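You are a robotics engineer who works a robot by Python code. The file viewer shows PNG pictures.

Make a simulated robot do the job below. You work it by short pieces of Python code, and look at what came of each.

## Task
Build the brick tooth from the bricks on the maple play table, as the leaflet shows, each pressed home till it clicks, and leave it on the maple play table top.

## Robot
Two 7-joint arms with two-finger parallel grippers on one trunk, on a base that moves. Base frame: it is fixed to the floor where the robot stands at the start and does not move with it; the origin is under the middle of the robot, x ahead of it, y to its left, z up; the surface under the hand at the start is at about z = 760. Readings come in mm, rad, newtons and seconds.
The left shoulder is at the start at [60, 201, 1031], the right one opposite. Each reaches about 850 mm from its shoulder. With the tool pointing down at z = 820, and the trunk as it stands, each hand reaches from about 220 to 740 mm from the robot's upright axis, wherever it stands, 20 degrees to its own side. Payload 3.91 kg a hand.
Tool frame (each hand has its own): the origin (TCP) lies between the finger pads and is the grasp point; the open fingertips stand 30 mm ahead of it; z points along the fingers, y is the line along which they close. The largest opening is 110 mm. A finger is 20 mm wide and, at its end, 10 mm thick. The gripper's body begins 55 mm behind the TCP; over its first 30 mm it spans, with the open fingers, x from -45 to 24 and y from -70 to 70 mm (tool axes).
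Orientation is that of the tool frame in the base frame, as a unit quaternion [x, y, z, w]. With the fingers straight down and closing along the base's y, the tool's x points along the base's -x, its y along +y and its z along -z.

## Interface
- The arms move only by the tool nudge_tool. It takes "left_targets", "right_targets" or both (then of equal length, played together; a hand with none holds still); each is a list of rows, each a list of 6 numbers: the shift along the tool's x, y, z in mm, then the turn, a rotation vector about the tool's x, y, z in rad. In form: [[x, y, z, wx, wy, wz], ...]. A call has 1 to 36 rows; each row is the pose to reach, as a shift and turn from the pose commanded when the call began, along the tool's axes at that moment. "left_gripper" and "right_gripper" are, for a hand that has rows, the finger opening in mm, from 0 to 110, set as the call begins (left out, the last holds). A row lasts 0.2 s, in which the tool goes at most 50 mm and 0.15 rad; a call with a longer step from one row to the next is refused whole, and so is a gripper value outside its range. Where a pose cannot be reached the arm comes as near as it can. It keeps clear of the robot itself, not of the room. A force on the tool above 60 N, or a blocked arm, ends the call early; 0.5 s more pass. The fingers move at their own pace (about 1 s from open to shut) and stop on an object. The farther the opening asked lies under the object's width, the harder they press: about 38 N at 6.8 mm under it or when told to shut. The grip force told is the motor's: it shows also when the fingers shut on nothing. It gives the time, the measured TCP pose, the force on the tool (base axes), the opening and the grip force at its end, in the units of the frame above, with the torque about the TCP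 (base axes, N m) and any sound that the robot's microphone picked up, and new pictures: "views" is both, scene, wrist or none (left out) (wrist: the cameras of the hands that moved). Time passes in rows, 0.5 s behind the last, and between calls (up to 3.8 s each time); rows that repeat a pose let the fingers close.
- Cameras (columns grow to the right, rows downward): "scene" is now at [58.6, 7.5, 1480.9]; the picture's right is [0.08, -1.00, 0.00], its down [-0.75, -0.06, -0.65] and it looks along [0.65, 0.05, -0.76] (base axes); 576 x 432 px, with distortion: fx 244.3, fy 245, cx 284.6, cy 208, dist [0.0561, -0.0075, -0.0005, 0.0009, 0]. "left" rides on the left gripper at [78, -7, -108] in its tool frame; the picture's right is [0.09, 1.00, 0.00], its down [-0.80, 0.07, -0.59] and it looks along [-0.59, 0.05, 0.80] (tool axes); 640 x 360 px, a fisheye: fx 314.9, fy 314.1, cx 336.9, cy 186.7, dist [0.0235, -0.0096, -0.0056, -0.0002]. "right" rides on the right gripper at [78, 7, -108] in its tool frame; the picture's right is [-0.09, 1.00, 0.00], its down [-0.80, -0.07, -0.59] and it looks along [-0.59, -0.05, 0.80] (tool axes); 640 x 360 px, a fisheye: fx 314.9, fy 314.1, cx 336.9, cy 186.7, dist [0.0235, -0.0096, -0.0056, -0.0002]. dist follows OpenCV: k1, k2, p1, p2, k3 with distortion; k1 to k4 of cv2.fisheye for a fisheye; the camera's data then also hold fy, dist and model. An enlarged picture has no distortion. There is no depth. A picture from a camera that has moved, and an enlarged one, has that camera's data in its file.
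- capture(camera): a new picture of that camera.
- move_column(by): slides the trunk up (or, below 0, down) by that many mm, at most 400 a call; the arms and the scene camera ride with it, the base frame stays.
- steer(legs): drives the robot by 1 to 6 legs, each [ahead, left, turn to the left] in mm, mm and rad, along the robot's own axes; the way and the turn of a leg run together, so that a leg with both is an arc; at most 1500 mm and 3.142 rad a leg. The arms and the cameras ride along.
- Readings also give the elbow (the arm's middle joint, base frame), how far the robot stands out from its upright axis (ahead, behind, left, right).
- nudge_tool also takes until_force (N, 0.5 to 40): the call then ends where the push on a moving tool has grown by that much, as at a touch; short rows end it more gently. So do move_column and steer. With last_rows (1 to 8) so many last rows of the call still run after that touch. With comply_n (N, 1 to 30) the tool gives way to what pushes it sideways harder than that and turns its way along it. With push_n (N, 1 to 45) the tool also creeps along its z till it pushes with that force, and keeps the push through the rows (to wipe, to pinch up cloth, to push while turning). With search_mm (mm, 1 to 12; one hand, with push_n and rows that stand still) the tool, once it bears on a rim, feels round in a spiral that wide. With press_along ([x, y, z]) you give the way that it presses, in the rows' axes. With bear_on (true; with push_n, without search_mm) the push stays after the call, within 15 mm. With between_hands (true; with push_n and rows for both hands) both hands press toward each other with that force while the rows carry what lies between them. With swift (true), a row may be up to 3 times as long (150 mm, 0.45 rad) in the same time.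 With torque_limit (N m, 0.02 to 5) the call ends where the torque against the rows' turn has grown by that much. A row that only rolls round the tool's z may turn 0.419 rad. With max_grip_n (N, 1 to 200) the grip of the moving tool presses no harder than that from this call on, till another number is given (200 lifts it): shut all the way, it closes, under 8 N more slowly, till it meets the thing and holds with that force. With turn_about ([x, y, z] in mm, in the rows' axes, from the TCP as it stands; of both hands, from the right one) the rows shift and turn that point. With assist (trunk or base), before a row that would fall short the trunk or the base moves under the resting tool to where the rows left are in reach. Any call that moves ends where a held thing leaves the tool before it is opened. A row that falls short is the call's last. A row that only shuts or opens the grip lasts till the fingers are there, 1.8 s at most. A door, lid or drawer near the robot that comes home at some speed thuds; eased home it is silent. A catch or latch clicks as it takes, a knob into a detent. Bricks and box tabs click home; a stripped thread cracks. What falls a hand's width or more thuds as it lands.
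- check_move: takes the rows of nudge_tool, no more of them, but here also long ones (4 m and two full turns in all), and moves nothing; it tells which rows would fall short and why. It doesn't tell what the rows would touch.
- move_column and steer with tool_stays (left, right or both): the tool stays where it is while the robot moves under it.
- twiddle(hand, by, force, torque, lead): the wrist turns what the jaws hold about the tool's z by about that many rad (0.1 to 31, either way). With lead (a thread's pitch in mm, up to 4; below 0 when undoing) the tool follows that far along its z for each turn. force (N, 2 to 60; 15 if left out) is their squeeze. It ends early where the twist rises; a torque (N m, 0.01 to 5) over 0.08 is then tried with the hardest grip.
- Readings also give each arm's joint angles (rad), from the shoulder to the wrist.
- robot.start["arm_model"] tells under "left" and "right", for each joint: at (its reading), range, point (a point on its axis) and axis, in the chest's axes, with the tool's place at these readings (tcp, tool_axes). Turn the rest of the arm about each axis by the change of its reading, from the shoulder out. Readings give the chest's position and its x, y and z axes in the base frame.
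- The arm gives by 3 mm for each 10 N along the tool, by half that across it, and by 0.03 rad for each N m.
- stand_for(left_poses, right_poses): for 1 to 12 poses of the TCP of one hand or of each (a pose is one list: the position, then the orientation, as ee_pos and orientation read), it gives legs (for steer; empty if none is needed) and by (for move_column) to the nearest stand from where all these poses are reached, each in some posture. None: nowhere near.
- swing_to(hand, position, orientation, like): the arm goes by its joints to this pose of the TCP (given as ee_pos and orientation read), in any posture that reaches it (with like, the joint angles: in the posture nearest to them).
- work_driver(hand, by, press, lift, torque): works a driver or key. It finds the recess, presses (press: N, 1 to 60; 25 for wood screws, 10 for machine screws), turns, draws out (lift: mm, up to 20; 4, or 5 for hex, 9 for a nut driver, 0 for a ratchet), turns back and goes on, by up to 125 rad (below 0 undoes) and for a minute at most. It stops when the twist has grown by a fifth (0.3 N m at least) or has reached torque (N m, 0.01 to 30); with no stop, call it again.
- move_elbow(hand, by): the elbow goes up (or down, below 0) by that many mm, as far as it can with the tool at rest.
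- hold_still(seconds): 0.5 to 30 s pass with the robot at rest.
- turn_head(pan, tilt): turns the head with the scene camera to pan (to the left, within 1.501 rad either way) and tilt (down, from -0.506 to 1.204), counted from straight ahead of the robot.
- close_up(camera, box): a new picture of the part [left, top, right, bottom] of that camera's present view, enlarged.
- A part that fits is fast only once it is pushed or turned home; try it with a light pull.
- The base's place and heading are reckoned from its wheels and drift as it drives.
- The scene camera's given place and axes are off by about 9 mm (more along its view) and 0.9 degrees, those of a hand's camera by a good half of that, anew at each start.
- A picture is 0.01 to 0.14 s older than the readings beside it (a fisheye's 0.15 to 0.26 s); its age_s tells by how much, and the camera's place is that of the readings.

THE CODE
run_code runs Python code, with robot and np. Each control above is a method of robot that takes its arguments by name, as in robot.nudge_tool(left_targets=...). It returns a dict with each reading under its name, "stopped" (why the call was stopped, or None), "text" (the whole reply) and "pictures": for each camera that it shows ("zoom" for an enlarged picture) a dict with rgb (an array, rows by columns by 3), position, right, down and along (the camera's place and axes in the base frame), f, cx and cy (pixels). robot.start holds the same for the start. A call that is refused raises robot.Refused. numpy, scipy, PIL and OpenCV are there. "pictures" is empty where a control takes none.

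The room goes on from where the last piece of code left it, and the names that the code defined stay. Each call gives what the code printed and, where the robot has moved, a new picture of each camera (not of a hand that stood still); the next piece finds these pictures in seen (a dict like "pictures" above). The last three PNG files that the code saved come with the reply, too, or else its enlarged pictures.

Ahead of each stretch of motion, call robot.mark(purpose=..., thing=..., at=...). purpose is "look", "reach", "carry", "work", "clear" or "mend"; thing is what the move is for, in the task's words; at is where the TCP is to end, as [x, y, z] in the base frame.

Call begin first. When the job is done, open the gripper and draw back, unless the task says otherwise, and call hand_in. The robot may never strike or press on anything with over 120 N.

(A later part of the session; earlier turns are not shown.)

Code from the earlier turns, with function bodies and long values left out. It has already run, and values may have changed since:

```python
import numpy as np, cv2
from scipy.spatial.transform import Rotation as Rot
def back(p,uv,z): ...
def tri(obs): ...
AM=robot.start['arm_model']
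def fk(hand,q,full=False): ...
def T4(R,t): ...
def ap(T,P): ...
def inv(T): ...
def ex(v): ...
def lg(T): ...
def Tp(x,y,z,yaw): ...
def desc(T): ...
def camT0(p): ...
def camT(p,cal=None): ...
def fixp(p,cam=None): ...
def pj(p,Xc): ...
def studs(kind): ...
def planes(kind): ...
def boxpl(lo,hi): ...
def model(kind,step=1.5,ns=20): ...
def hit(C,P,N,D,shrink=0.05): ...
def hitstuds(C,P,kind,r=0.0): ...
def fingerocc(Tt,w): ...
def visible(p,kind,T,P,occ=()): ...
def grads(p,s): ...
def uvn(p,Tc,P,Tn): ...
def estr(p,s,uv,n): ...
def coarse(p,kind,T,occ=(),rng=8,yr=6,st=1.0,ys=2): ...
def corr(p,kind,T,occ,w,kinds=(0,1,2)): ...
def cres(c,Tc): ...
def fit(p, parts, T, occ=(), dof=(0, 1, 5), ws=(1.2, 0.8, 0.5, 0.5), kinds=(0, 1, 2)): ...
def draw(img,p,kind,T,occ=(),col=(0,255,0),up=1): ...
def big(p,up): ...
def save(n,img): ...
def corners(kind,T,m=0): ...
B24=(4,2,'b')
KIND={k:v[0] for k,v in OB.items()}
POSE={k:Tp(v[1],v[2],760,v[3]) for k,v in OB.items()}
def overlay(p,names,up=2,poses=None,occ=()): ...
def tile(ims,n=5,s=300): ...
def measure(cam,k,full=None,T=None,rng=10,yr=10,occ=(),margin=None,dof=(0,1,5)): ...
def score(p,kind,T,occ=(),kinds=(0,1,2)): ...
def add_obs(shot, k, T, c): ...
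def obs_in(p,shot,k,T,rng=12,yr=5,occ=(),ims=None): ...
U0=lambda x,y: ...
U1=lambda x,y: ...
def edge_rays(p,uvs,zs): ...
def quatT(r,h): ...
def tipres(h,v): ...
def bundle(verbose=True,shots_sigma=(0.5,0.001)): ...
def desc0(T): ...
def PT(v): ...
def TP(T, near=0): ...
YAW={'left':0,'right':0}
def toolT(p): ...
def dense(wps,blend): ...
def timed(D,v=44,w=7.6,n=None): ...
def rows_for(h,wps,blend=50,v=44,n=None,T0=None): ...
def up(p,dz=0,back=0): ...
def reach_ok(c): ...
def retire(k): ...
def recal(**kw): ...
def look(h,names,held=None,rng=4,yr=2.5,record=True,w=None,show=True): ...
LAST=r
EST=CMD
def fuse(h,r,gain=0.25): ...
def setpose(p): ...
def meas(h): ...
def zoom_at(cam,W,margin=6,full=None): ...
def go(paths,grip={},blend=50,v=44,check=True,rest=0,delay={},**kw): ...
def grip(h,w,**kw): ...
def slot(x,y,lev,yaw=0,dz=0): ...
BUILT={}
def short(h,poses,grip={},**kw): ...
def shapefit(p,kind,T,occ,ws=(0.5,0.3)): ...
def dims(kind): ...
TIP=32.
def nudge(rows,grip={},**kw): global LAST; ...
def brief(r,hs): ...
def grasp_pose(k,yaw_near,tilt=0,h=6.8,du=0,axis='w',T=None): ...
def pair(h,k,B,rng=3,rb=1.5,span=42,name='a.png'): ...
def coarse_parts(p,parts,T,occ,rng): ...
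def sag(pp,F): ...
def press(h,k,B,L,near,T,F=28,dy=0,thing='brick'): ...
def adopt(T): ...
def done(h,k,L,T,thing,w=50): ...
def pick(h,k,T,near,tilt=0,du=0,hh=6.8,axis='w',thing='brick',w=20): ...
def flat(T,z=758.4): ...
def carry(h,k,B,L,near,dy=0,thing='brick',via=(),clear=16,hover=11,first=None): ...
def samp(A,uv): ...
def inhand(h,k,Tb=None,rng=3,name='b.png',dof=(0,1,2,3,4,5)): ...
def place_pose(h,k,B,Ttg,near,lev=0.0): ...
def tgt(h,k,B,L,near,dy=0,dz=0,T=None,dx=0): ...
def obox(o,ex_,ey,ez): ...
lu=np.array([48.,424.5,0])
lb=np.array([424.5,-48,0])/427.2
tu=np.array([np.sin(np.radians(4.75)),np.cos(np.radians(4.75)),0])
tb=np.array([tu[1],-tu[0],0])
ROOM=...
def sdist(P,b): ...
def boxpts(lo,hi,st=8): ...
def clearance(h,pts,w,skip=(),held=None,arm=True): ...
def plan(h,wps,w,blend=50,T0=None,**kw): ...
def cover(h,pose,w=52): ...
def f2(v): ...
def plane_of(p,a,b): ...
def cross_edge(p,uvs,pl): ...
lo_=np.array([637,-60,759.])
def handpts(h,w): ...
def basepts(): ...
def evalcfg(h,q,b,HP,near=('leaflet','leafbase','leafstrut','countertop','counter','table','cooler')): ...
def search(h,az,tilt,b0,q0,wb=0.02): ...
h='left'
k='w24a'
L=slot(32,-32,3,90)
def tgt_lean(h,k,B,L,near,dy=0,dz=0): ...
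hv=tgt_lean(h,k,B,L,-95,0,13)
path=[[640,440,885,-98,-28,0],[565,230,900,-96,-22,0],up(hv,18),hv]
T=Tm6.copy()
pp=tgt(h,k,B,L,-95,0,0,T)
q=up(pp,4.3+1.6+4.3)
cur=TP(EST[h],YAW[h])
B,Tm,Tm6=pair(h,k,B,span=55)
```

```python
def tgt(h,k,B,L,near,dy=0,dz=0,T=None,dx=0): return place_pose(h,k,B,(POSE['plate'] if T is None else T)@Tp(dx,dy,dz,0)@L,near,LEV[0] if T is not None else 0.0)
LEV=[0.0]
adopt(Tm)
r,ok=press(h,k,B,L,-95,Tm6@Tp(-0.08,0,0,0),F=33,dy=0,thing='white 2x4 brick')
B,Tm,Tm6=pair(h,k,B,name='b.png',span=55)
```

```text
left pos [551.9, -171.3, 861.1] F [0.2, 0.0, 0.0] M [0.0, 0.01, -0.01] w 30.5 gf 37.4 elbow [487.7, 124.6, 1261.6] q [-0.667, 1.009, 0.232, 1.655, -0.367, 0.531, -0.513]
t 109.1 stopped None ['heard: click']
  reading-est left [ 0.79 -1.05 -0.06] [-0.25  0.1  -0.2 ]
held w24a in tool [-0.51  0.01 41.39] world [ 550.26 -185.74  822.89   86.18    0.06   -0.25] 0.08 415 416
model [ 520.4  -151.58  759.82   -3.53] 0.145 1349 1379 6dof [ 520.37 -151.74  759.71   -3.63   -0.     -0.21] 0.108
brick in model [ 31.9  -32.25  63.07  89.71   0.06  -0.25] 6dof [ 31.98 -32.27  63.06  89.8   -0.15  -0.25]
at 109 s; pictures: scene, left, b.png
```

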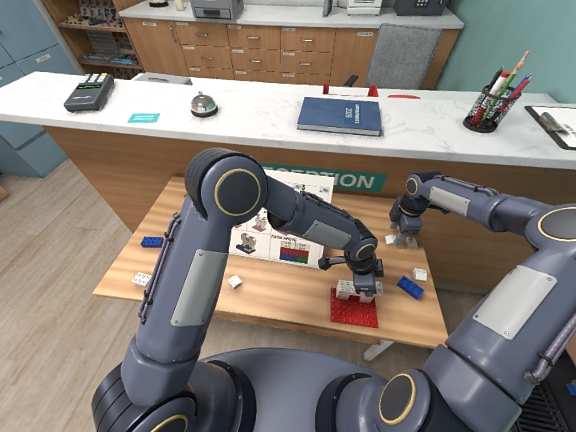

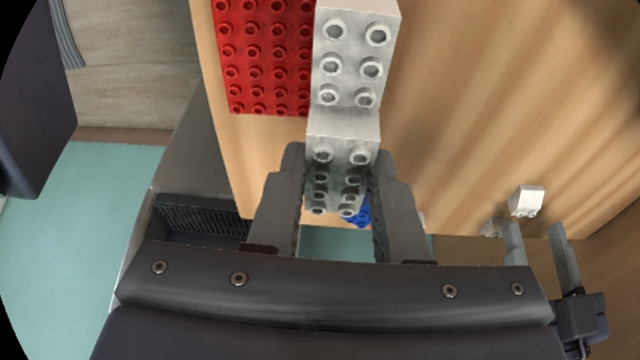

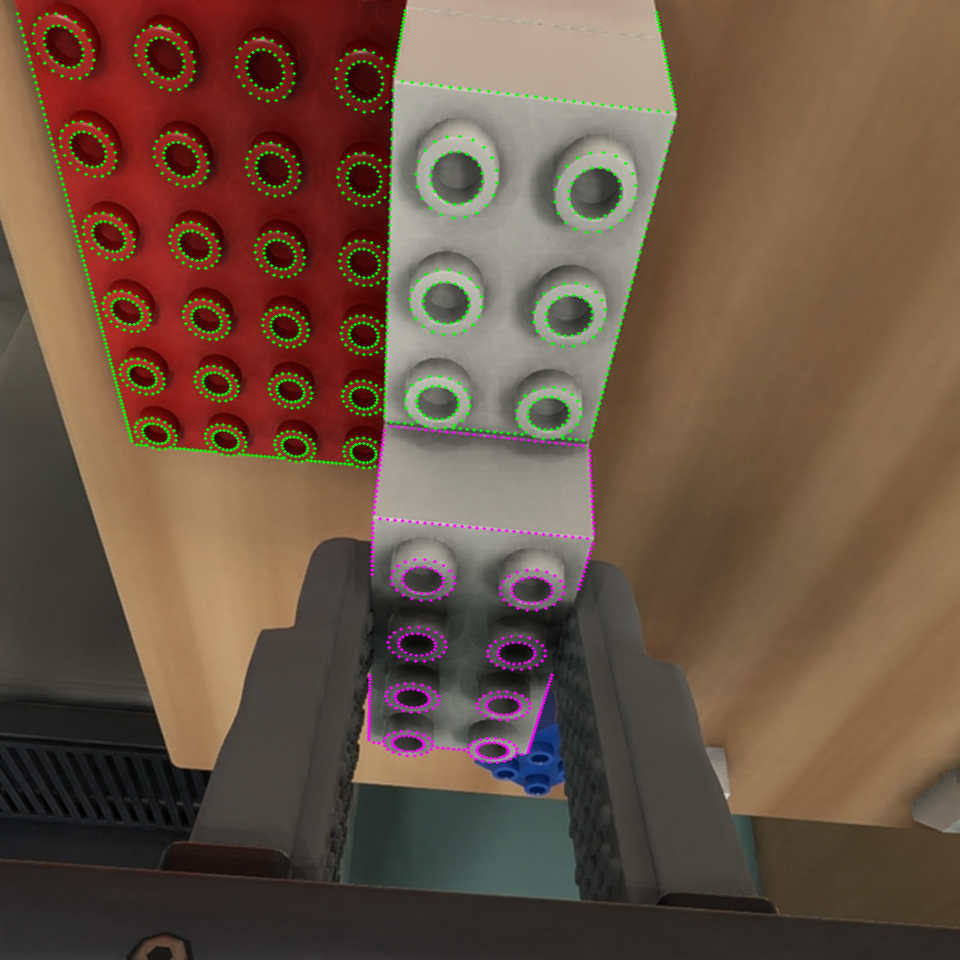

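```python
def jac(h,q):
    t,R=fk(h,q); J=np.zeros((6,7))
    for i in range(7):
        d=q.copy(); d[i]+=1e-5; t2,R2=fk(h,d); J[:3,i]=(t2-t)/1e-5/1000; J[3:,i]=Rot.from_matrix(R2@R.T).as_rotvec()/1e-5
    return t,R,J
def track(h,q,Ts,Tb,W=np.ones(7)):
    q=np.array(q,float); out=[]
    for T in Ts:
        Tl=inv(Tb)@T
        for it in range(6):
            t,R,J=jac(h,q); e=np.r_[(Tl[:3,3]-t)/1000,Rot.from_matrix(Tl[:3,:3]@R.T).as_rotvec()]
            Jw=J*W; q=q+W*(Jw.T@np.linalg.solve(Jw@Jw.T+1e-5*np.eye(6),e))
        out.append(q.copy())
    return out
q0=[0.665,1.213,0.384,0.445,-0.166,1.747,-2.239]; Tb0=Tp(204.5,28.9,1030.5,0)
pts=timed(dense([[765,470,840,-101,-37,0]]+path,[80,90,18]))
for W in (np.ones(7),np.array([.5,.5,.7,.7,1,1,1])):
    q=track('left',q0,[PT(p) for p in pts],Tb0,W)[-1]; print(q,ap(Tb0,fk('left',q,True)[2][3]))
print('real',[-0.646, 0.986, 0.255, 1.655, -0.353, 0.567, -0.536],[486.3, 135.0, 1261.1])
# leaning prop
ROOM['leafstrut']=obox(lo_+lu*0.19+lb*95,lu*0.62,(lb*0.96+np.array([0,0,0.28]))*75,(np.array([0,0,0.96])-lb*0.28)*225)
c,R,hs=ROOM['leafstrut']; print([ (c+R@(hs*s)).round(0) for s in ([1,1,-1],[1,1,1])])
ROOM['leafstrut']=obox(lo_+lu*0.19+lb*103+[0,0,-20],lu*0.62,(lb*0.96+np.array([0,0,0.28]))*75,(np.array([0,0,0.96])-lb*0.28)*215)
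c,R,hs=ROOM['leafstrut']; print([ (c+R@(hs*s)).round(0) for s in ([1,1,-1],[1,1,1])])
def swivel_family(h,T,Tb,q0):
    # all elbow places for one tool pose
    q=np.array(q0,float); q=track(h,q,[T]*4,Tb)[-1]; fam=[q]
    for sg in(1,-1):
        qq=q.copy(); prev=None
        for i in range(22):
            J=jac(h,qq)[2]; n=np.linalg.svd(J)[2][-1]
            if prev is None: n*=sg*np.sign(n[2])
            elif n@prev<0: n=-n
            prev=n; qq=track(h,qq+0.15*n,[T],Tb)[-1]
            fam=fam+[qq] if sg>0 else [qq]+fam
    return fam
def corridor(az,tilt,x=933,y=163):
    R=PT([0,0,0,az,tilt])[:3,:3]; tip=np.array([x,y,758.6+4+10*np.sin(np.radians(tilt))]); return np.r_[tip-TIP*R[:,2],az,tilt,0]
HP=handpts('left',70); rg=np.array(AM['left']['range'])
for b in ([300,300,0,0],[290,400,-10,0],[260,330,-20,0],[270,400,-20,0]):
    T=PT(corridor(88,54)); Tb=Tp(b[0],b[1],1030+b[3],b[2]); print(b)
    for q in swivel_family('left',T,Tb,[0.61,1.41,0.67,0.91,0.07,0.9,1.32])[::3]:
        if (q<rg[:,0]).any() or (q>rg[:,1]).any(): continue
        Tt,J,out=evalcfg('left',q,b,HP); print('  ',q,J[3].round(0),[(k,round(float(v))) for k,v in sorted(out.items(),key=lambda x:x[1]) if k[0] not in('body',)][:2])
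print([(k,round(float(v))) for k,v in sorted(out.items(),key=lambda x:x[1]) if k[0] in('body','camera','wrist','base','chest')][:8])
```

```text
[-0.64  0.99  0.26  1.65 -0.36  0.57 -0.53] [ 489.31  134.72 1262.76]
[-0.36  1.12  0.69  1.65 -0.93  0.75 -0.14] [ 547.46  180.97 1206.06]
real [-0.646, 0.986, 0.255, 1.655, -0.353, 0.567, -0.536] [486.3, 135.0, 1261.1]
[array([842., 265., 780.]), array([779., 272., 996.])]
[array([850., 264., 760.]), array([790., 271., 966.])]
[300, 300, 0, 0]
   [-0.51  1.84 -1.52  0.69  2.28  1.51  1.25] [ 643.  322. 1000.] [(('forearm', 'leaflet'), -40), (('chest', 'table'), 10)]
   [-0.49  1.74 -1.22  0.69  1.98  1.42  1.19] [ 653.  336. 1031.] [(('forearm', 'leaflet'), -43), (('chest', 'table'), 10)]
   [-0.43  1.65 -0.92  0.69  1.69  1.31  1.16] [ 664.  359. 1055.] [(('forearm', 'leaflet'), -39), (('chest', 'table'), 10)]
   [-0.36  1.58 -0.62  0.69  1.39  1.2   1.16] [ 674.  389. 1070.] [(('forearm', 'leaflet'), -25), (('chest', 'table'), 10)]
   [-0.27  1.53 -0.33  0.69  1.08  1.09  1.2 ] [ 683.  421. 1075.] [(('forearm', 'leaflet'), -10), (('chest', 'table'), 10)]
   [-0.18  1.51 -0.04  0.69  0.76  1.01  1.27] [ 690.  452. 1070.] [(('forearm', 'leaflet'), 4), (('chest', 'table'), 10)]
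   [-0.08  1.52  0.24  0.69  0.44  0.95  1.37] [ 694.  480. 1056.] [(('chest', 'table'), 10), (('forearm', 'leaflet'), 17)]
   [-0.    1.55  0.5   0.69  0.11  0.93  1.49] [ 696.  503. 1036.] [(('chest', 'table'), 10), (('base', 'shelf'), 25)]
   [ 0.07  1.61  0.77  0.69 -0.22  0.93  1.61] [ 695.  520. 1011.] [(('chest', 'table'), 10), (('base', 'shelf'), 25)]
   [ 0.13  1.68  1.03  0.69 -0.55  0.97  1.72] [691. 529. 982.] [(('chest', 'table'), 10), (('base', 'shelf'), 25)]
   [ 0.17  1.77  1.3   0.69 -0.88  1.04  1.82] [685. 530. 950.] [(('chest', 'table'), 10), (('base', 'shelf'), 25)]
   [ 0.18  1.86  1.59  0.69 -1.19  1.13  1.88] [677. 522. 919.] [(('chest', 'table'), 10), (('base', 'shelf'), 25)]
   [ 0.16  1.96  1.89  0.69 -1.49  1.24  1.9 ] [667. 504. 892.] [(('chest', 'table'), 10), (('base', 'shelf'), 25)]
   [ 0.11  2.05  2.2   0.69 -1.78  1.34  1.9 ] [656. 479. 873.] [(('chest', 'table'), 10), (('forearm', 'leaflet'), 23)]
[290, 400, -10, 0]
   [-0.46  1.84 -1.55  0.65  2.33  1.39  1.36] [641. 373. 996.] [(('forearm', 'leaflet'), -34), (('chest', 'table'), 23)]
   [-0.44  1.74 -1.24  0.65  2.03  1.3   1.29] [ 652.  384. 1026.] [(('forearm', 'leaflet'), -29), (('chest', 'table'), 23)]
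   [-0.4   1.65 -0.94  0.65  1.74  1.2   1.26] [ 665.  404. 1049.] [(('forearm', 'leaflet'), -19), (('chest', 'table'), 23)]
   [-0.33  1.59 -0.64  0.65  1.43  1.09  1.26] [ 679.  430. 1064.] [(('forearm', 'leaflet'), -7), (('chest', 'table'), 23)]
   [-0.25  1.54 -0.34  0.65  1.13  0.99  1.29] [ 692.  458. 1069.] [(('forearm', 'leaflet'), 7), (('chest', 'table'), 23)]
   [-0.16  1.52 -0.05  0.65  0.81  0.91  1.36] [ 703.  486. 1064.] [(('forearm', 'leaflet'), 21), (('chest', 'table'), 23)]
   [-0.07  1.53  0.22  0.65  0.48  0.86  1.45] [ 711.  512. 1052.] [(('chest', 'table'), 23), (('forearm', 'leaflet'), 31)]
   [0.01 1.56 0.48 0.65 0.14 0.83 1.57] [ 716.  533. 1034.] [(('chest', 'table'), 23), (('forearm', 'leaflet'), 39)]
   [ 0.07  1.61  0.74  0.65 -0.19  0.83  1.69] [ 717.  548. 1011.] [(('chest', 'table'), 23), (('base', 'shelf'), 42)]
   [ 0.13  1.67  1.    0.65 -0.53  0.87  1.8 ] [716. 558. 984.] [(('chest', 'table'), 23), (('base', 'shelf'), 42)]
   [ 0.17  1.75  1.27  0.65 -0.86  0.93  1.9 ] [711. 561. 955.] [(('chest', 'table'), 23), (('base', 'shelf'), 42)]
   [ 0.18  1.84  1.55  0.65 -1.18  1.01  1.96] [702. 556. 926.] [(('chest', 'table'), 23), (('base', 'shelf'), 42)]
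   [ 0.17  1.93  1.85  0.65 -1.49  1.11  1.99] [691. 542. 900.] [(('chest', 'table'), 23), (('base', 'shelf'), 42)]
   [ 0.12  2.02  2.16  0.65 -1.78  1.21  1.98] [677. 521. 880.] [(('chest', 'table'), 23), (('base', 'shelf'), 42)]
[260, 330, -20, 0]
   [-0.27  1.7  -1.47  0.89  2.21  1.54  1.15] [ 653.  296. 1019.] [(('forearm', 'leaflet'), -39), (('forearm', 'leafstrut'), 2)]
   [-0.23  1.58 -1.18  0.89  1.93  1.42  1.08] [ 667.  317. 1056.] [(('forearm', 'leaflet'), -43), (('forearm', 'leafstrut'), 21)]
   [-0.17  1.46 -0.88  0.89  1.65  1.28  1.04] [ 681.  348. 1084.] [(('forearm', 'leaflet'), -43), (('chest', 'table'), 34)]
   [-0.07  1.38 -0.59  0.89  1.37  1.14  1.05] [ 694.  386. 1100.] [(('forearm', 'leaflet'), -26), (('chest', 'table'), 34)]
   [ 0.04  1.33 -0.29  0.89  1.09  1.02  1.1 ] [ 705.  425. 1103.] [(('forearm', 'leaflet'), -7), (('forearm', 'countertop'), 31)]
   [ 0.16  1.31 -0.01  0.89  0.79  0.92  1.19] [ 713.  462. 1095.] [(('forearm', 'leaflet'), 10), (('forearm', 'countertop'), 33)]
   [0.27 1.32 0.26 0.89 0.47 0.85 1.31] [ 718.  494. 1079.] [(('forearm', 'leaflet'), 24), (('chest', 'table'), 34)]
   [0.37 1.36 0.51 0.89 0.15 0.82 1.46] [ 720.  521. 1056.] [(('chest', 'table'), 34), (('forearm', 'leaflet'), 35)]
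   [ 0.45  1.42  0.75  0.89 -0.18  0.82  1.61] [ 719.  541. 1028.] [(('chest', 'table'), 34), (('forearm', 'leaflet'), 43)]
   [ 0.52  1.5   1.    0.89 -0.51  0.86  1.76] [715. 554. 995.] [(('chest', 'table'), 34), (('wrist', 'counter'), 48)]
   [ 0.57  1.61  1.25  0.89 -0.83  0.93  1.88] [708. 558. 957.] [(('chest', 'table'), 34), (('wrist', 'counter'), 48)]
   [ 0.59  1.73  1.52  0.89 -1.15  1.04  1.97] [698. 551. 918.] [(('chest', 'table'), 34), (('wrist', 'counter'), 48)]
   [ 0.58  1.85  1.8   0.89 -1.44  1.17  2.01] [685. 533. 882.] [(('chest', 'table'), 34), (('wrist', 'counter'), 48)]
   [ 0.53  1.97  2.1   0.89 -1.72  1.31  2.01] [671. 504. 854.] [(('upper', 'table'), 33), (('chest', 'table'), 34)]
[270, 400, -20, 0]
   [-0.34  1.76 -1.49  0.8   2.27  1.44  1.26] [ 645.  344. 1010.] [(('forearm', 'leaflet'), -42), (('forearm', 'leafstrut'), 29)]
   [-0.31  1.64 -1.2   0.8   1.99  1.32  1.19] [ 659.  360. 1045.] [(('forearm', 'leaflet'), -39), (('chest', 'table'), 30)]
   [-0.25  1.54 -0.9   0.8   1.7   1.2   1.15] [ 675.  386. 1071.] [(('forearm', 'leaflet'), -26), (('chest', 'table'), 30)]
   [-0.17  1.46 -0.6   0.8   1.42  1.07  1.16] [ 691.  419. 1087.] [(('forearm', 'leaflet'), -11), (('chest', 'table'), 30)]
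   [-0.07  1.41 -0.31  0.8   1.12  0.96  1.2 ] [ 705.  453. 1090.] [(('forearm', 'leaflet'), 6), (('chest', 'table'), 30)]
   [ 0.04  1.39 -0.02  0.8   0.81  0.86  1.28] [ 717.  486. 1084.] [(('forearm', 'leaflet'), 21), (('chest', 'table'), 30)]
   [0.14 1.4  0.24 0.8  0.49 0.8  1.4 ] [ 725.  515. 1069.] [(('chest', 'table'), 30), (('forearm', 'leaflet'), 33)]
   [0.23 1.43 0.49 0.8  0.15 0.77 1.53] [ 730.  539. 1048.] [(('chest', 'table'), 30), (('forearm', 'leaflet'), 43)]
   [ 0.3   1.49  0.73  0.8  -0.18  0.77  1.68] [ 731.  557. 1022.] [(('chest', 'table'), 30), (('base', 'shelf'), 47)]
   [ 0.37  1.56  0.98  0.8  -0.52  0.8   1.82] [729. 570. 992.] [(('chest', 'table'), 30), (('base', 'shelf'), 47)]
   [ 0.41  1.65  1.23  0.8  -0.85  0.87  1.93] [724. 574. 958.] [(('chest', 'table'), 30), (('base', 'shelf'), 47)]
   [ 0.44  1.76  1.5   0.8  -1.16  0.97  2.01] [714. 569. 923.] [(('chest', 'table'), 30), (('base', 'shelf'), 47)]
   [ 0.43  1.87  1.79  0.8  -1.46  1.09  2.05] [701. 554. 890.] [(('chest', 'table'), 30), (('base', 'shelf'), 47)]
   [ 0.38  1.98  2.1   0.8  -1.75  1.22  2.05] [685. 529. 865.] [(('chest', 'table'), 30), (('upper', 'table'), 44)]
[(('body', 'leafbase'), 25), (('body', 'table'), 27), (('body', 'counter'), 29), (('body', 'leafstrut'), 30), (('chest', 'table'), 30), (('base', 'shelf'), 47), (('wrist', 'counter'), 48), (('camera', 'counter'), 66)]
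at 109 s; pictures: none, as the robot has not moved
```

```python
def simulate(h,q,pts,Tb,w,skip=(),held=None,lim=35,Tbs=None):
    ob=dict(ROOM)
    for j in KIND:
        if j in skip: continue
        a,b,H=dims(KIND[j]); T=POSE[j]; ob[j]=(ap(T,[0,0,(H+4.5)/2]),T[:3,:3],np.array([a,b,(H+4.5)/2]))
    HP=handpts(h,w); res={}
    if held is not None:
        a,b,H=dims(KIND[held[0]]); HP['held']=ap(held[1],boxpts((-a,-b,0),(a,b,H),6))
    rg=np.array(AM[h]['range']); marg=9; err=0
    for i,p in enumerate(pts):
        T=PT(p) if np.ndim(p)==1 else p; tb_=Tb if Tbs is None else Tbs[i]
        q=track(h,q,[T],tb_)[-1]; t,R,J=fk(h,q,True); J=ap(tb_,J); err=max(err,np.linalg.norm(ap(tb_,t)-T[:3,3]))
        marg=min(marg,(q-rg[:,0]).min(),(rg[:,1]-q).min())
        W={n:(ap(T,P),0) for n,P in HP.items()}; W['forearm']=(np.linspace(J[3],J[5],12),46); W['upper']=(np.linspace(J[1],J[3],8),62)
        for n,(P,r) in W.items():
            for m,b in ob.items():
                d=sdist(P,b).min()-r
                if d<res.get((n,m),(99,))[0]: res[(n,m)]=(round(float(d)),i)
    print(h,len(pts),'rows q',q,'elbow',J[3].round(0),'margin',round(marg,2),'err',round(err,1)); print('    ',[(k[0]+'/'+k[1],v) for k,v in sorted(res.items(),key=lambda x:x[1]) if v[0]<lim][:10])
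    return q
def pth(p0,wps,blend): return timed(dense([p0]+list(wps),blend))
BUILT['w24a']=L; adopt(flat(Tm,759.2))
curL=TP(EST['left'],YAW['left']); curR=TP(EST['right'],YAW['right'])
parkL=np.array([600,290,905,108,50,0.]); parkR=np.array([545,-305,960,90,0,0.])
pL=[up(curL,50),[560,60,930,0,10,0],parkL]; pR=[up(curR,35)+[-15,0,0,0,0,0],parkR]
qL=simulate('left',LAST['left_joint angles'],pth(curL,pL,[25,80]),Tb0,50,skip=('w24a',))
qR=simulate('right',LAST['right_joint angles'],pth(curR,pR,[25]),Tb0,50,skip=('slb',))
b1=np.array([260,340,-20.]); Tb1=Tp(b1[0],b1[1],1030.5,b1[2])
Tbs=[Tp(204.5+(b1[0]-204.5)*s,28.9+(b1[1]-28.9)*s,1030.5,b1[2]*s) for s in np.linspace(0,1,12)]
simulate('left',qL,[t@inv(Tb0)@PT(parkL) for t in Tbs],None,50,Tbs=Tbs); simulate('right',qR,[t@inv(Tb0)@PT(parkR) for t in Tbs],None,50,Tbs=Tbs)
p1=TP(Tb1@inv(Tb0)@PT(parkL),88); print(p1)
gin=corridor(88,54); ent=gin+[8,230,45,0,0,0]; pre=gin+[2,45,32,0,0,0]
q2=simulate('left',qL,pth(p1,[[800,470,880,88,54,0],ent],60),Tb1,70)
q3=simulate('left',q2,pth(ent,[pre,gin],30),Tb1,70,skip=('w24b',))
```

```text
left 32 rows q [ 0.14  0.48 -0.56  1.98  0.92  1.1   0.59] elbow [ 417.  353. 1305.] margin 0.67 err 0.0
     [('finger/w23a', (16, 0)), ('finger/w23b', (25, 0)), ('finger/w22c', (34, 0))]
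right 9 rows q [ 0.98  0.12  0.76  2.05 -0.51  0.99 -1.52] elbow [ 284. -318. 1335.] margin 0.61 err 0.0
     []
left 12 rows q [ 0.14  0.48 -0.56  1.98  0.92  1.1   0.59] elbow [ 571.  572. 1305.] margin 0.67 err 0.0
     []
right 12 rows q [ 0.98  0.12  0.76  2.05 -0.51  0.99 -1.52] elbow [ 216.  -13. 1335.] margin 0.61 err 0.0
     []
[720.95 450.08 905.    88.    50.     0.  ]
left 8 rows q [ 0.3   1.11 -0.45  0.97  1.05  1.36  0.93] elbow [ 702.  538. 1141.] margin 0.64 err 0.0
     [('forearm/countertop', (5, 7)), ('camera/countertop', (17, 4)), ('wrist/countertop', (24, 4))]
left 8 rows q [ 0.    1.35 -0.36  0.87  1.16  1.04  1.1 ] elbow [ 702.  420. 1101.] margin 0.66 err 0.0
     [('forearm/leaflet', (-10, 7)), ('finger/table', (4, 7)), ('forearm/countertop', (5, 1)), ('body/leafbase', (25, 7)), ('body/table', (27, 7)), ('finger/leafbase', (29, 7)), ('body/counter', (29, 7)), ('body/leafstrut', (30, 7))]
at 109 s; pictures: none, as the robot has not moved
```

```python
qf=track('left',[0.52,1.5,1.0,0.89,-0.51,0.86,1.76],[PT(gin)]*3,Tb1)[-1]
parkL=np.array([575,290,865,108,54,0.]); p1=TP(Tb1@inv(Tb0)@PT(parkL),88); print(p1)
ent=gin+[0,215,42,0,0,0]; pre=gin+[2,45,32,0,0,0]; via=np.array([830,455,845,88,54,0.])
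qp=track('left',qf,[PT(p) for p in pth(gin,[pre,ent,via,p1],[30,60,60])],Tb1)[-1]; print(qp)
q3=simulate('left',qp,pth(p1,[via,ent,pre,gin],[60,60,30]),Tb1,70,skip=('w24b',),lim=45)
lift=up(curL,55)+[-10,60,0,0,0,0]
q1=simulate('left',LAST['left_joint angles'],pth(curL,[up(curL,45),lift],25),Tb0,50,skip=('w24a',))
Ts=[Tb0@T4(*fk('left',q1+(qp-q1)*s)[::-1]) for s in np.linspace(0,1,15)]
print(np.array([TP(T)[:6] for T in Ts]).round(0))
for s,T in list(zip(np.linspace(0,1,15),Ts))[::3]: simulate('left',q1+(qp-q1)*s,[T],Tb0,50,lim=70)
```

```text
[697.46 458.64 865.    88.    54.    -0.  ]
[ 1.58  0.98  1.23  2.03 -0.42  0.77  1.61]
left 13 rows q [ 0.49  1.51  0.99  0.87 -0.51  0.85  1.76] elbow [716. 555. 995.] margin 0.55 err 0.0
     [('finger/table', (4, 12)), ('body/leafbase', (25, 12)), ('body/table', (27, 12)), ('finger/leafbase', (29, 12)), ('body/counter', (29, 12)), ('body/leafstrut', (30, 12)), ('camera/countertop', (34, 5)), ('wrist/countertop', (36, 5)), ('forearm/countertop', (37, 6)), ('finger/counter', (39, 12))]
left 5 rows q [-0.56  0.78  0.29  1.82 -0.33  0.6  -0.58] elbow [ 464.  193. 1300.] margin 0.83 err 0.0
     [('finger/w23a', (15, 0)), ('finger/w23b', (24, 0)), ('finger/w22c', (32, 0))]
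[[ 541. -111.  917.  -94.  -20.    0.]
 [ 555.  -85.  904.  -78.  -20.    8.]
 [ 567.  -58.  893.  -63.  -18.   16.]
 [ 577.  -32.  884.  -49.  -14.   23.]
 [ 584.   -5.  877.  -35.   -9.   29.]
 [ 591.   21.  871.  -23.   -2.   33.]
 [ 596.   48.  866.  -11.    5.   36.]
 [ 600.   76.  863.    1.   13.   37.]
 [ 602.  105.  861.   13.   20.   38.]
 [ 603.  134.  860.   25.   28.   37.]
 [ 602.  164.  860.   38.   35.   34.]
 [ 599.  195.  860.   52.   42.   29.]
 [ 594.  226.  861.   69.   48.   22.]
 [ 586.  258.  863.   87.   52.   12.]
 [ 575.  290.  865.  108.   54.   -0.]]
left 1 rows q [-0.56  0.78  0.29  1.82 -0.33  0.6  -0.58] elbow [ 464.  193. 1300.] margin 0.83 err 0.0
     [('finger/w24a', (49, 0)), ('finger/w23b', (56, 0)), ('finger/w23a', (67, 0))]
left 1 rows q [-0.1   0.83  0.49  1.87 -0.35  0.64 -0.11] elbow [ 510.  285. 1255.] margin 0.79 err 0.0
     [('body/leafstrut', (23, 0)), ('finger/w23b', (56, 0)), ('body/leaflet', (64, 0)), ('wrist/leafstrut', (67, 0))]
left 1 rows q [ 0.36  0.87  0.69  1.91 -0.37  0.67  0.36] elbow [ 504.  389. 1205.] margin 0.74 err 0.0
     [('body/leafstrut', (34, 0)), ('wrist/leafstrut', (42, 0)), ('body/leaflet', (56, 0)), ('finger/table', (61, 0)), ('forearm/leafstrut', (67, 0))]
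left 1 rows q [ 0.81  0.91  0.89  1.96 -0.39  0.71  0.83] elbow [ 446.  484. 1159.] margin 0.7 err 0.0
     [('body/leafstrut', (18, 0)), ('finger/sld', (53, 0)), ('wrist/leafstrut', (54, 0)), ('finger/table', (55, 0)), ('body/leaflet', (57, 0)), ('body/sld', (66, 0)), ('finger/leaflet', (67, 0)), ('finger/leafstrut', (67, 0)), ('forearm/leafstrut', (67, 0))]
left 1 rows q [ 1.27  0.96  1.09  2.   -0.41  0.74  1.3 ] elbow [ 343.  545. 1124.] margin 0.65 err 0.0
     [('finger/sld', (43, 0)), ('finger/table', (66, 0))]
at 109 s; pictures: none, as the robot has not moved
```

```python
cur=done('left','w24a',L,Tm,'white 2x4 brick',w=50)
parkL=np.array([572,290,880,108,54,0.])
qp=track('left',qp,[PT(parkL)]*3,Tb0)[-1]
robot.mark(purpose='clear',thing='white 2x4 brick',at=lift[:3].round(1).tolist())
r=go({'left':[up(cur,45),lift],'right':pR},{'left':72},blend=25)
robot.mark(purpose='reach',thing='white 2x4 brick behind the leaflet',at=parkL[:3].tolist())
r=robot.swing_to(hand='left',position=parkL[:3].tolist(),orientation=Rot.from_matrix(PT(parkL)[:3,:3]).as_quat().tolist(),like=[float(x) for x in qp]); LAST=r; brief(r,['left','right']); print(qp)
EST['left']=PT(parkL); YAW['left']=108; fuse('left',r,0.4)
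```

```text
left pos [551.7, -171.3, 861.5] F [0.0, -1.1, -0.5] M [-0.01, 0.02, -0.05] w 50.6 gf 0.0 elbow [485.8, 122.4, 1259.3] q [-0.668, 1.009, 0.232, 1.655, -0.367, 0.532, -0.511]
t 109.9 stopped None []
  reading-est left [ 0.39 -0.74  0.34] [-0.12  0.15 -0.13]
left pos [540.4, -112.8, 915.6] F [0.2, 0.6, 0.0] M [-0.01, -0.02, -0.01] w 72.6 gf 0.0 elbow [462.9, 193.6, 1300.1] q [-0.567, 0.782, 0.288, 1.826, -0.337, 0.597, -0.574]
right pos [543.1, -305.9, 960.6] F [-0.2, 0.0, -0.2] M [0.02, 0.01, -0.01] w 49.4 gf 0.1 elbow [281.0, -316.8, 1337.8] q [0.997, 0.098, 0.764, 2.054, -0.49, 0.988, -1.538]
t 112.7 stopped None []
  reading-est left [-0.66 -1.59 -0.81] [-0.02 -0.05  0.21]
  reading-est right [-1.19 -0.44  0.24] [-0.01 -0.27  0.11]
left pos [572.3, 290.6, 879.9] F [-0.4, -0.7, -0.9] M [-0.03, 0.01, -0.01] w 72.6 gf 0.0 elbow [256.6, 555.3, 1125.8] q [1.599, 0.929, 1.257, 2.049, -0.361, 0.782, 1.599]
right pos [542.9, -304.7, 959.1] F [-0.7, 0.1, 0.1] M [0.06, 0.01, 0.04] w 49.4 gf 0.0 elbow [279.8, -310.0, 1336.4] q [0.997, 0.096, 0.766, 2.051, -0.489, 0.993, -1.541]
t 117.7 stopped None []
[ 1.6   0.95  1.27  2.05 -0.39  0.79  1.62]
  reading-est left [-0.21  1.37 -0.55] [-0.11 -0.13 -0.17]
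at 118 s; pictures: scene, right, left
```

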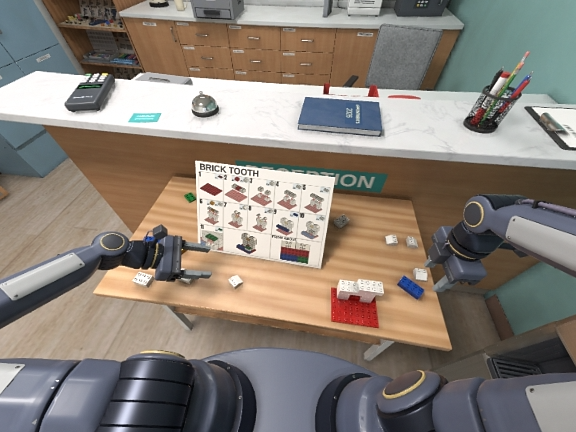

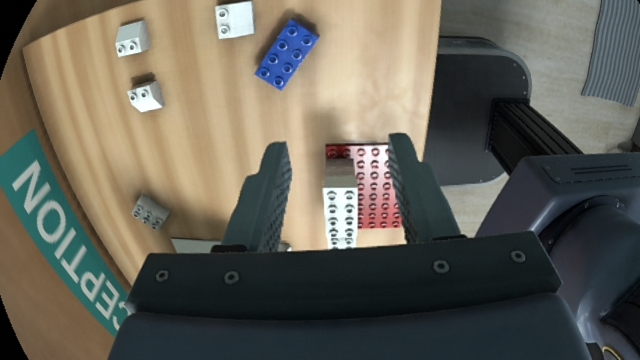

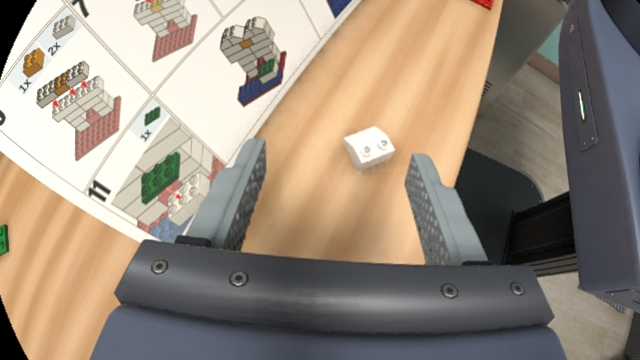

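```python
ODO=np.eye(4)
def fuse(h,r,gain=0.25):
    f=robot.capture(camera=h)['pictures'][h]; f['cam']=h
    Tc=toolT(f); Tq=quatT(r,h); Tr=ODO@Tc@ex(lg(inv(Tc)@Tq)/2)
    e=lg(inv(EST[h])@Tr); print('  reading-est',h,(Tr[:3,3]-EST[h][:3,3]).round(2),np.degrees(e[3:]).round(2))
    if np.linalg.norm(e[:3])>3.5: gain=1
    EST[h]=EST[h]@ex(gain*e)
def chestT(r=None):
    r=r or LAST; a=np.array(r['chest axes']); return ODO@Tp(*r['chest position'],np.degrees(np.arctan2(a[0][1]-a[1][0],a[0][0]+a[1][1])))
def drive(legs):
    global LAST
    y0=desc0(chestT())[3]; r=robot.steer(legs=legs); LAST=r; brief(r,['left','right']); print(r['robot x, y, heading'],r['chest position'])
    for h in('left','right'):
        fuse(h,r,1.0); YAW[h]=TP(EST[h],YAW[h]+desc0(chestT())[3]-y0)[3]
    return r
robot.mark(purpose='reach',thing='white 2x4 brick behind the leaflet',at=[695,459,880])
r=drive([[0.7,317.5,-0.349]])
print(desc(chestT()),TP(EST['left'],88))
o=look('left',['org','w24b','grn','w23c','blb'],rng=8,yr=2.5,record=False)
```

```text
left pos [697.3, 450.8, 879.5] F [-0.1, 0.4, 0.0] M [0.0, -0.03, 0.02] w 72.6 gf 0.0 elbow [490.0, 807.9, 1128.8] q [1.599, 0.929, 1.257, 2.049, -0.361, 0.784, 1.599]
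right pos [463.8, -97.2, 961.0] F [0.4, -0.8, -0.2] M [0.0, 0.04, 0.0] w 49.4 gf 0.1 elbow [215.2, -13.8, 1335.2] q [0.995, 0.098, 0.766, 2.049, -0.492, 0.997, -1.536]
t 120.1 stopped None []
[257.5, 333.9, -0.351] [261.5, 334.5, 1028.1]
  reading-est left [125.7  160.4    0.43] [-16.52  -0.11  11.9 ]
  reading-est right [-80.3  208.08   0.82] [ 0.02  0.1  20.43]
[ 261.5   334.5  1028.1   -20.39    0.      0.  ] [697.62 450.95 880.21  87.91  53.88  -0.33]
left17 org [670.62 408.45 757.53  50.59] was [669.35 415.94 758.6   50.34] 0.08 269 269 True
left17 w24b [935.07 168.72 757.42  64.98] was [937.  171.  758.6  66. ] 0.1 437 441 True
left17 grn [915.76 454.92 758.21  43.66] was [914.34 463.13 758.6   43.75] 0.08 226 233 True
left17 w23c [577.29 356.79 757.48  74.28] was [580.   365.76 758.6   74.01] 0.19 267 362 False
<string>:105: RuntimeWarning: Mean of empty slice.
numpy/_core/_methods.py:136: RuntimeWarning: invalid value encountered in divide
  ret = um.true_divide(
blb not seen
at 120 s; pictures: scene, right, left, a.png
```

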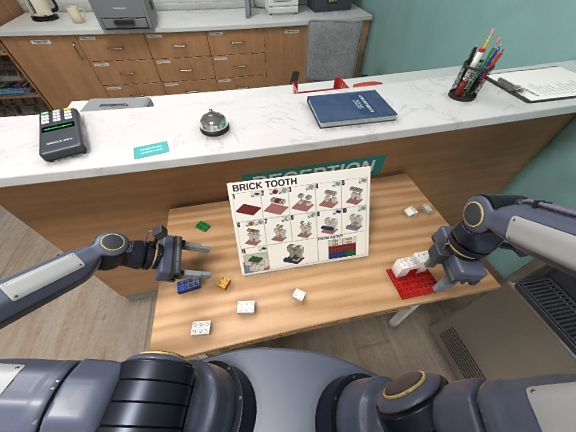

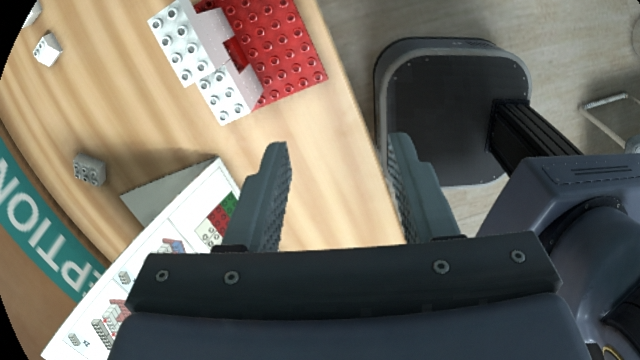

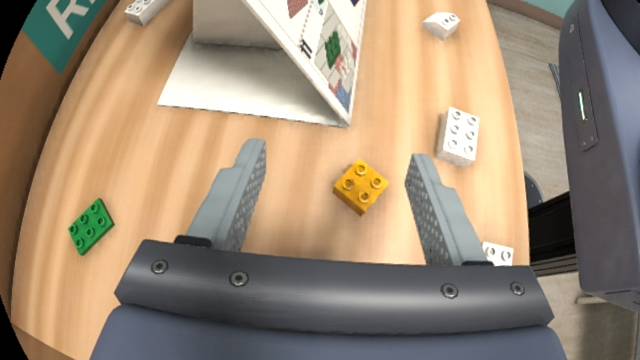

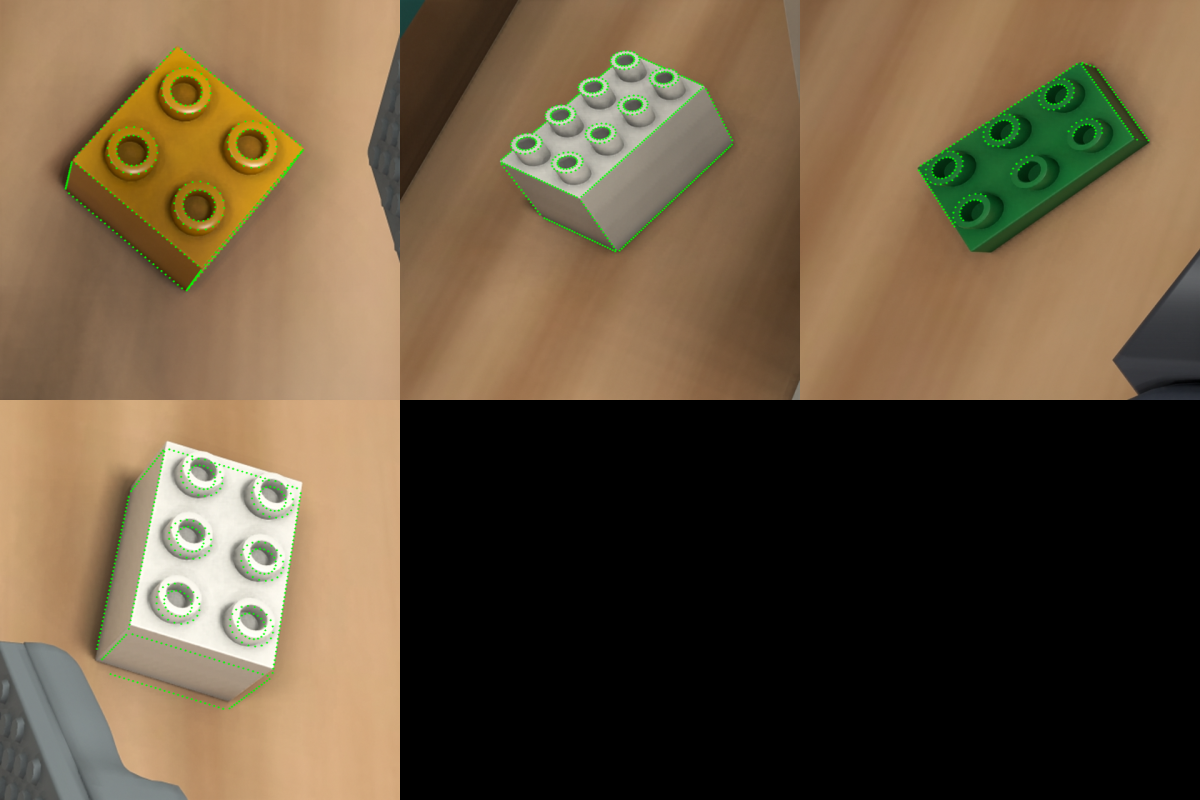

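```python
def relocalize(obs,names):
    global ODO
    A=np.array([obs[n][:2,3] for n in names]); Bm=np.array([POSE[n][:2,3] for n in names])
    dy=np.mean([(desc0(POSE[n])[3]-desc0(obs[n])[3]+180)%360-180 for n in names])
    C=Tp(*Bm.mean(0),0,dy)@Tp(*-A.mean(0),0,0); print('shift',Bm.mean(0)-A.mean(0),dy)
    ODO=C@ODO
    for h in EST: EST[h]=C@EST[h]
    return {n:C@T for n,T in obs.items()}
o=relocalize(o,['org','grn']); POSE['w24b']=flat(o['w24b'],758.6); print(desc(POSE['w24b']))
o3=look('left',['w23c'],rng=10,yr=2.5,record=False); POSE['w23c']=flat(o3['w23c'],758.6) if o3 else POSE['w23c']
Tt,fl=meas('left'); q=fixp(fl); print(back(q,[(158,104),(349,125),(194,42),(282,48)],761))
Tb1=chestT(); p1=TP(EST['left'],88)
gin=corridor(88,54,931,176+14); ent=gin+[0,190,42,0,0,0]; pre=gin+[0,40,30,0,0,0]; via=np.array([830,455,850,88,54,0.])
print(gin)
q3=simulate('left',LAST['left_joint angles'],pth(p1,[via,ent,pre,corridor(88,54,931,160)],[60,60,30]),Tb1,76,skip=('w24b',),lim=45)
go({'left':[via,ent,pre]},blend=[60,60],check='only');
```

```text
shift [-1.34  7.85] -0.08227092386854906
[933.35 176.37 758.6   64.9    0.     0.  ]
left18 w23c [575.12 362.84 757.24  74.22] was [580.   365.76 758.6   74.01] 0.06 358 363 True
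[[866.92 335.08 761.  ]
 [677.88 355.1  761.  ]
 [847.99 252.85 761.  ]
 [747.25 264.89 761.  ]]
[931.9  215.87 789.5   88.    54.     0.  ]
left 13 rows q [ 0.49  1.5   0.97  0.88 -0.48  0.83  1.76] elbow [718. 555. 998.] margin 0.56 err 0.0
     [('finger/table', (4, 12)), ('body/leafbase', (24, 12)), ('finger/leafbase', (25, 12)), ('body/table', (27, 12)), ('body/leafstrut', (28, 12)), ('body/counter', (31, 12)), ('camera/countertop', (33, 4)), ('wrist/countertop', (35, 5)), ('forearm/countertop', (37, 6)), ('finger/counter', (38, 12))]
12 every row is in reach
at 120 s; pictures: scene, a.png
```

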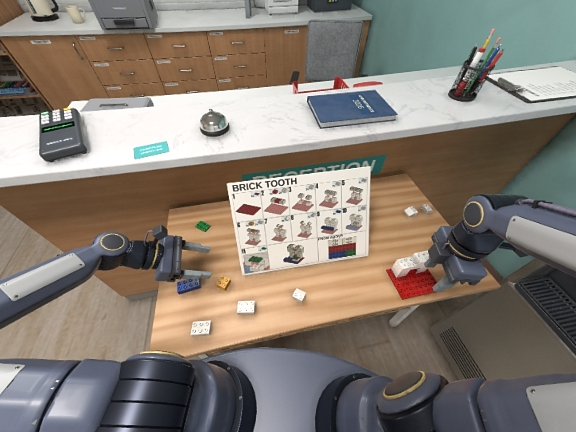

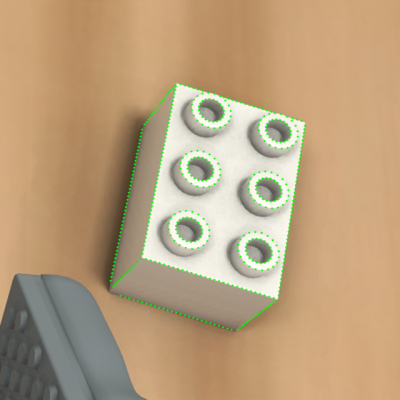

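```python
h='left'; mid=gin+[0,75,36,0,0,0]
simulate('left',LAST['left_joint angles'],pth(p1,[via,ent,mid],[60,60]),Tb1,76,skip=('w24b',),lim=40)
robot.mark(purpose='reach',thing='white 2x4 brick behind the leaflet',at=gin[:3].round(1).tolist())
r=go({h:[via,ent,mid]},{h:76},blend=[60,60],v=36,rest=2)
o=look(h,['w24b'],rng=5,record=False)
```

```text
left 11 rows q [ 0.72  1.34  1.01  1.05 -0.45  0.92  1.72] elbow [ 698.  639. 1026.] margin 0.65 err 0.0
     [('camera/countertop', (31, 5)), ('wrist/countertop', (34, 5)), ('forearm/countertop', (36, 7)), ('body/counter', (39, 10))]
left pos [932.3, 281.6, 824.7] F [-0.2, 0.1, -0.5] M [0.0, 0.0, -0.01] w 76.5 gf 0.0 elbow [698.2, 632.9, 1024.8] q [0.721, 1.339, 1.012, 1.07, -0.449, 0.916, 1.717]
t 123.2 stopped None []
  reading-est left [-0.67 -0.52 -0.13] [-0.01  0.05  0.15]
left19 w24b [933.38 176.49 758.24  64.99] was [933.35 176.37 758.6   64.9 ] 0.07 465 465 True
at 123 s; pictures: scene, left, a.png
```

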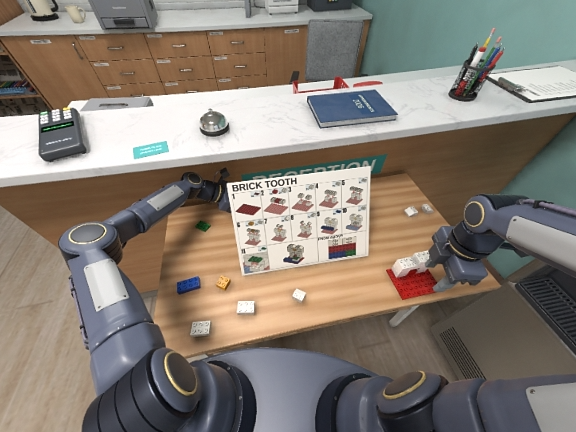

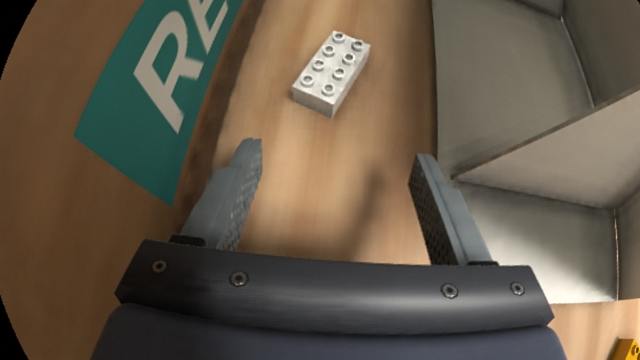

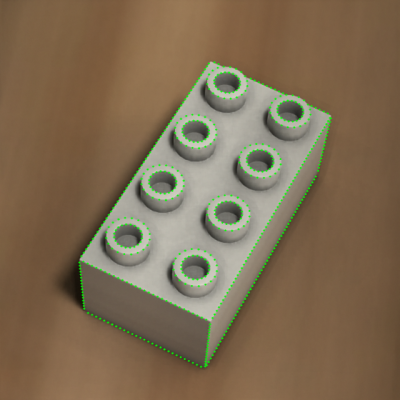

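```python
POSE['w24b']=flat(o['w24b'],758.4); c=ap(POSE['w24b'],[-8,0,0])
ROOM['counter']=obox(np.array([1022,120,0])-tu*1200,tu*2400,tb*100,[0,0,1043])
cur=TP(EST[h],88)
for az in (84,81,78):
    t=c[:2]-9.1*np.array([np.cos(np.radians(az)),np.sin(np.radians(az))]); gf=corridor(az,54,*t); gf[2]-=0.7
    print(az,gf); simulate('left',LAST['left_joint angles'],pth(cur,[up(gf,4,35),gf],20),chestT(),64,skip=('w24b',),lim=40)
```

```text
84 [931.75 185.93 788.8   84.    54.     0.  ]
left 5 rows q [ 0.47  1.52  0.98  0.8  -0.47  0.94  1.7 ] elbow [719. 544. 992.] margin 0.54 err 0.0
     [('finger/table', (3, 4)), ('body/leafbase', (26, 4)), ('body/table', (26, 4)), ('body/counter', (28, 4)), ('finger/leafbase', (29, 4)), ('body/leafstrut', (33, 4)), ('forearm/countertop', (38, 0))]
81 [932.62 185.82 788.8   81.    54.     0.  ]
left 6 rows q [ 0.44  1.54  0.99  0.72 -0.47  1.02  1.65] elbow [719. 533. 989.] margin 0.52 err 0.0
     [('finger/table', (3, 5)), ('body/counter', (19, 3)), ('body/table', (26, 5)), ('body/leafbase', (28, 5)), ('wrist/counter', (29, 3)), ('finger/leafbase', (30, 5)), ('forearm/counter', (35, 3)), ('body/leafstrut', (37, 5)), ('forearm/countertop', (38, 0))]
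78 [933.49 185.66 788.8   78.    54.     0.  ]
left 6 rows q [ 0.41  1.56  1.    0.63 -0.46  1.11  1.6 ] elbow [719. 520. 985.] margin 0.49 err 0.0
     [('finger/table', (3, 5)), ('body/counter', (11, 3)), ('wrist/counter', (19, 3)), ('forearm/counter', (25, 3)), ('body/table', (26, 5)), ('finger/leafbase', (31, 5)), ('body/leafbase', (31, 5)), ('finger/counter', (37, 3)), ('forearm/countertop', (38, 0))]
at 123 s; pictures: none, as the robot has not moved
```

```python
az=81; t=c[:2]-9.1*np.array([np.cos(np.radians(az)),np.sin(np.radians(az))]); gf=corridor(az,54,*t); gf[2]-=0.2
robot.mark(purpose='reach',thing='white 2x4 brick behind the leaflet',at=gf[:3].round(1).tolist())
r=go({h:[up(gf,4,35),gf]},{h:64},blend=20,v=25)
if r['stopped'] is None and np.linalg.norm(r['left_force'])<3:
    r=nudge({h:[[0]*6]*5},{h:20})
    k='w24b'; T0=Tp(*c[:2],758.4,az)@Tp(8,0,0,0)
    Tt,fl=meas(h); p=zoom_at(h,corners(B24,T0,10),2,fl); occ=fingerocc(Tt,r['left_gripper_width'])
    T=coarse(p,B24,T0,occ,6,10,1.0,2); B=inhand(h,k,inv(Tt)@T,rng=2,name='a.png')
    print('tip',[ap(inv(B),[x,0,TIP]).round(1) for x in(-10,10)])
```

```text
left pos [934.2, 178.0, 789.3] F [-1.4, -0.4, 0.3] M [0.04, 0.02, -0.03] w 64.3 gf 0.2 elbow [721.6, 529.1, 996.3] q [0.449, 1.52, 0.967, 0.761, -0.433, 0.991, 1.642]
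t 125.4 stopped None []
  reading-est left [-0.05  0.55 -0.17] [0.2  0.14 0.07]
left pos [933.8, 178.1, 789.4] F [0.5, -0.3, 3.4] M [-0.13, 0.0, -0.01] w 30.1 gf 37.6 elbow [720.0, 531.5, 991.7] q [0.454, 1.539, 1.005, 0.749, -0.475, 1.004, 1.651]
t 127.2 stopped None []
held w24b in tool [-20.74  -0.06  26.71] world [931.23 176.62 756.79  80.96  -0.94   0.04] 0.082 363 370
tip [array([-10.5,   0.1,   5.8]), array([-22. ,   0.1,  22.1])]
at 127 s; pictures: scene, left, a.png
```

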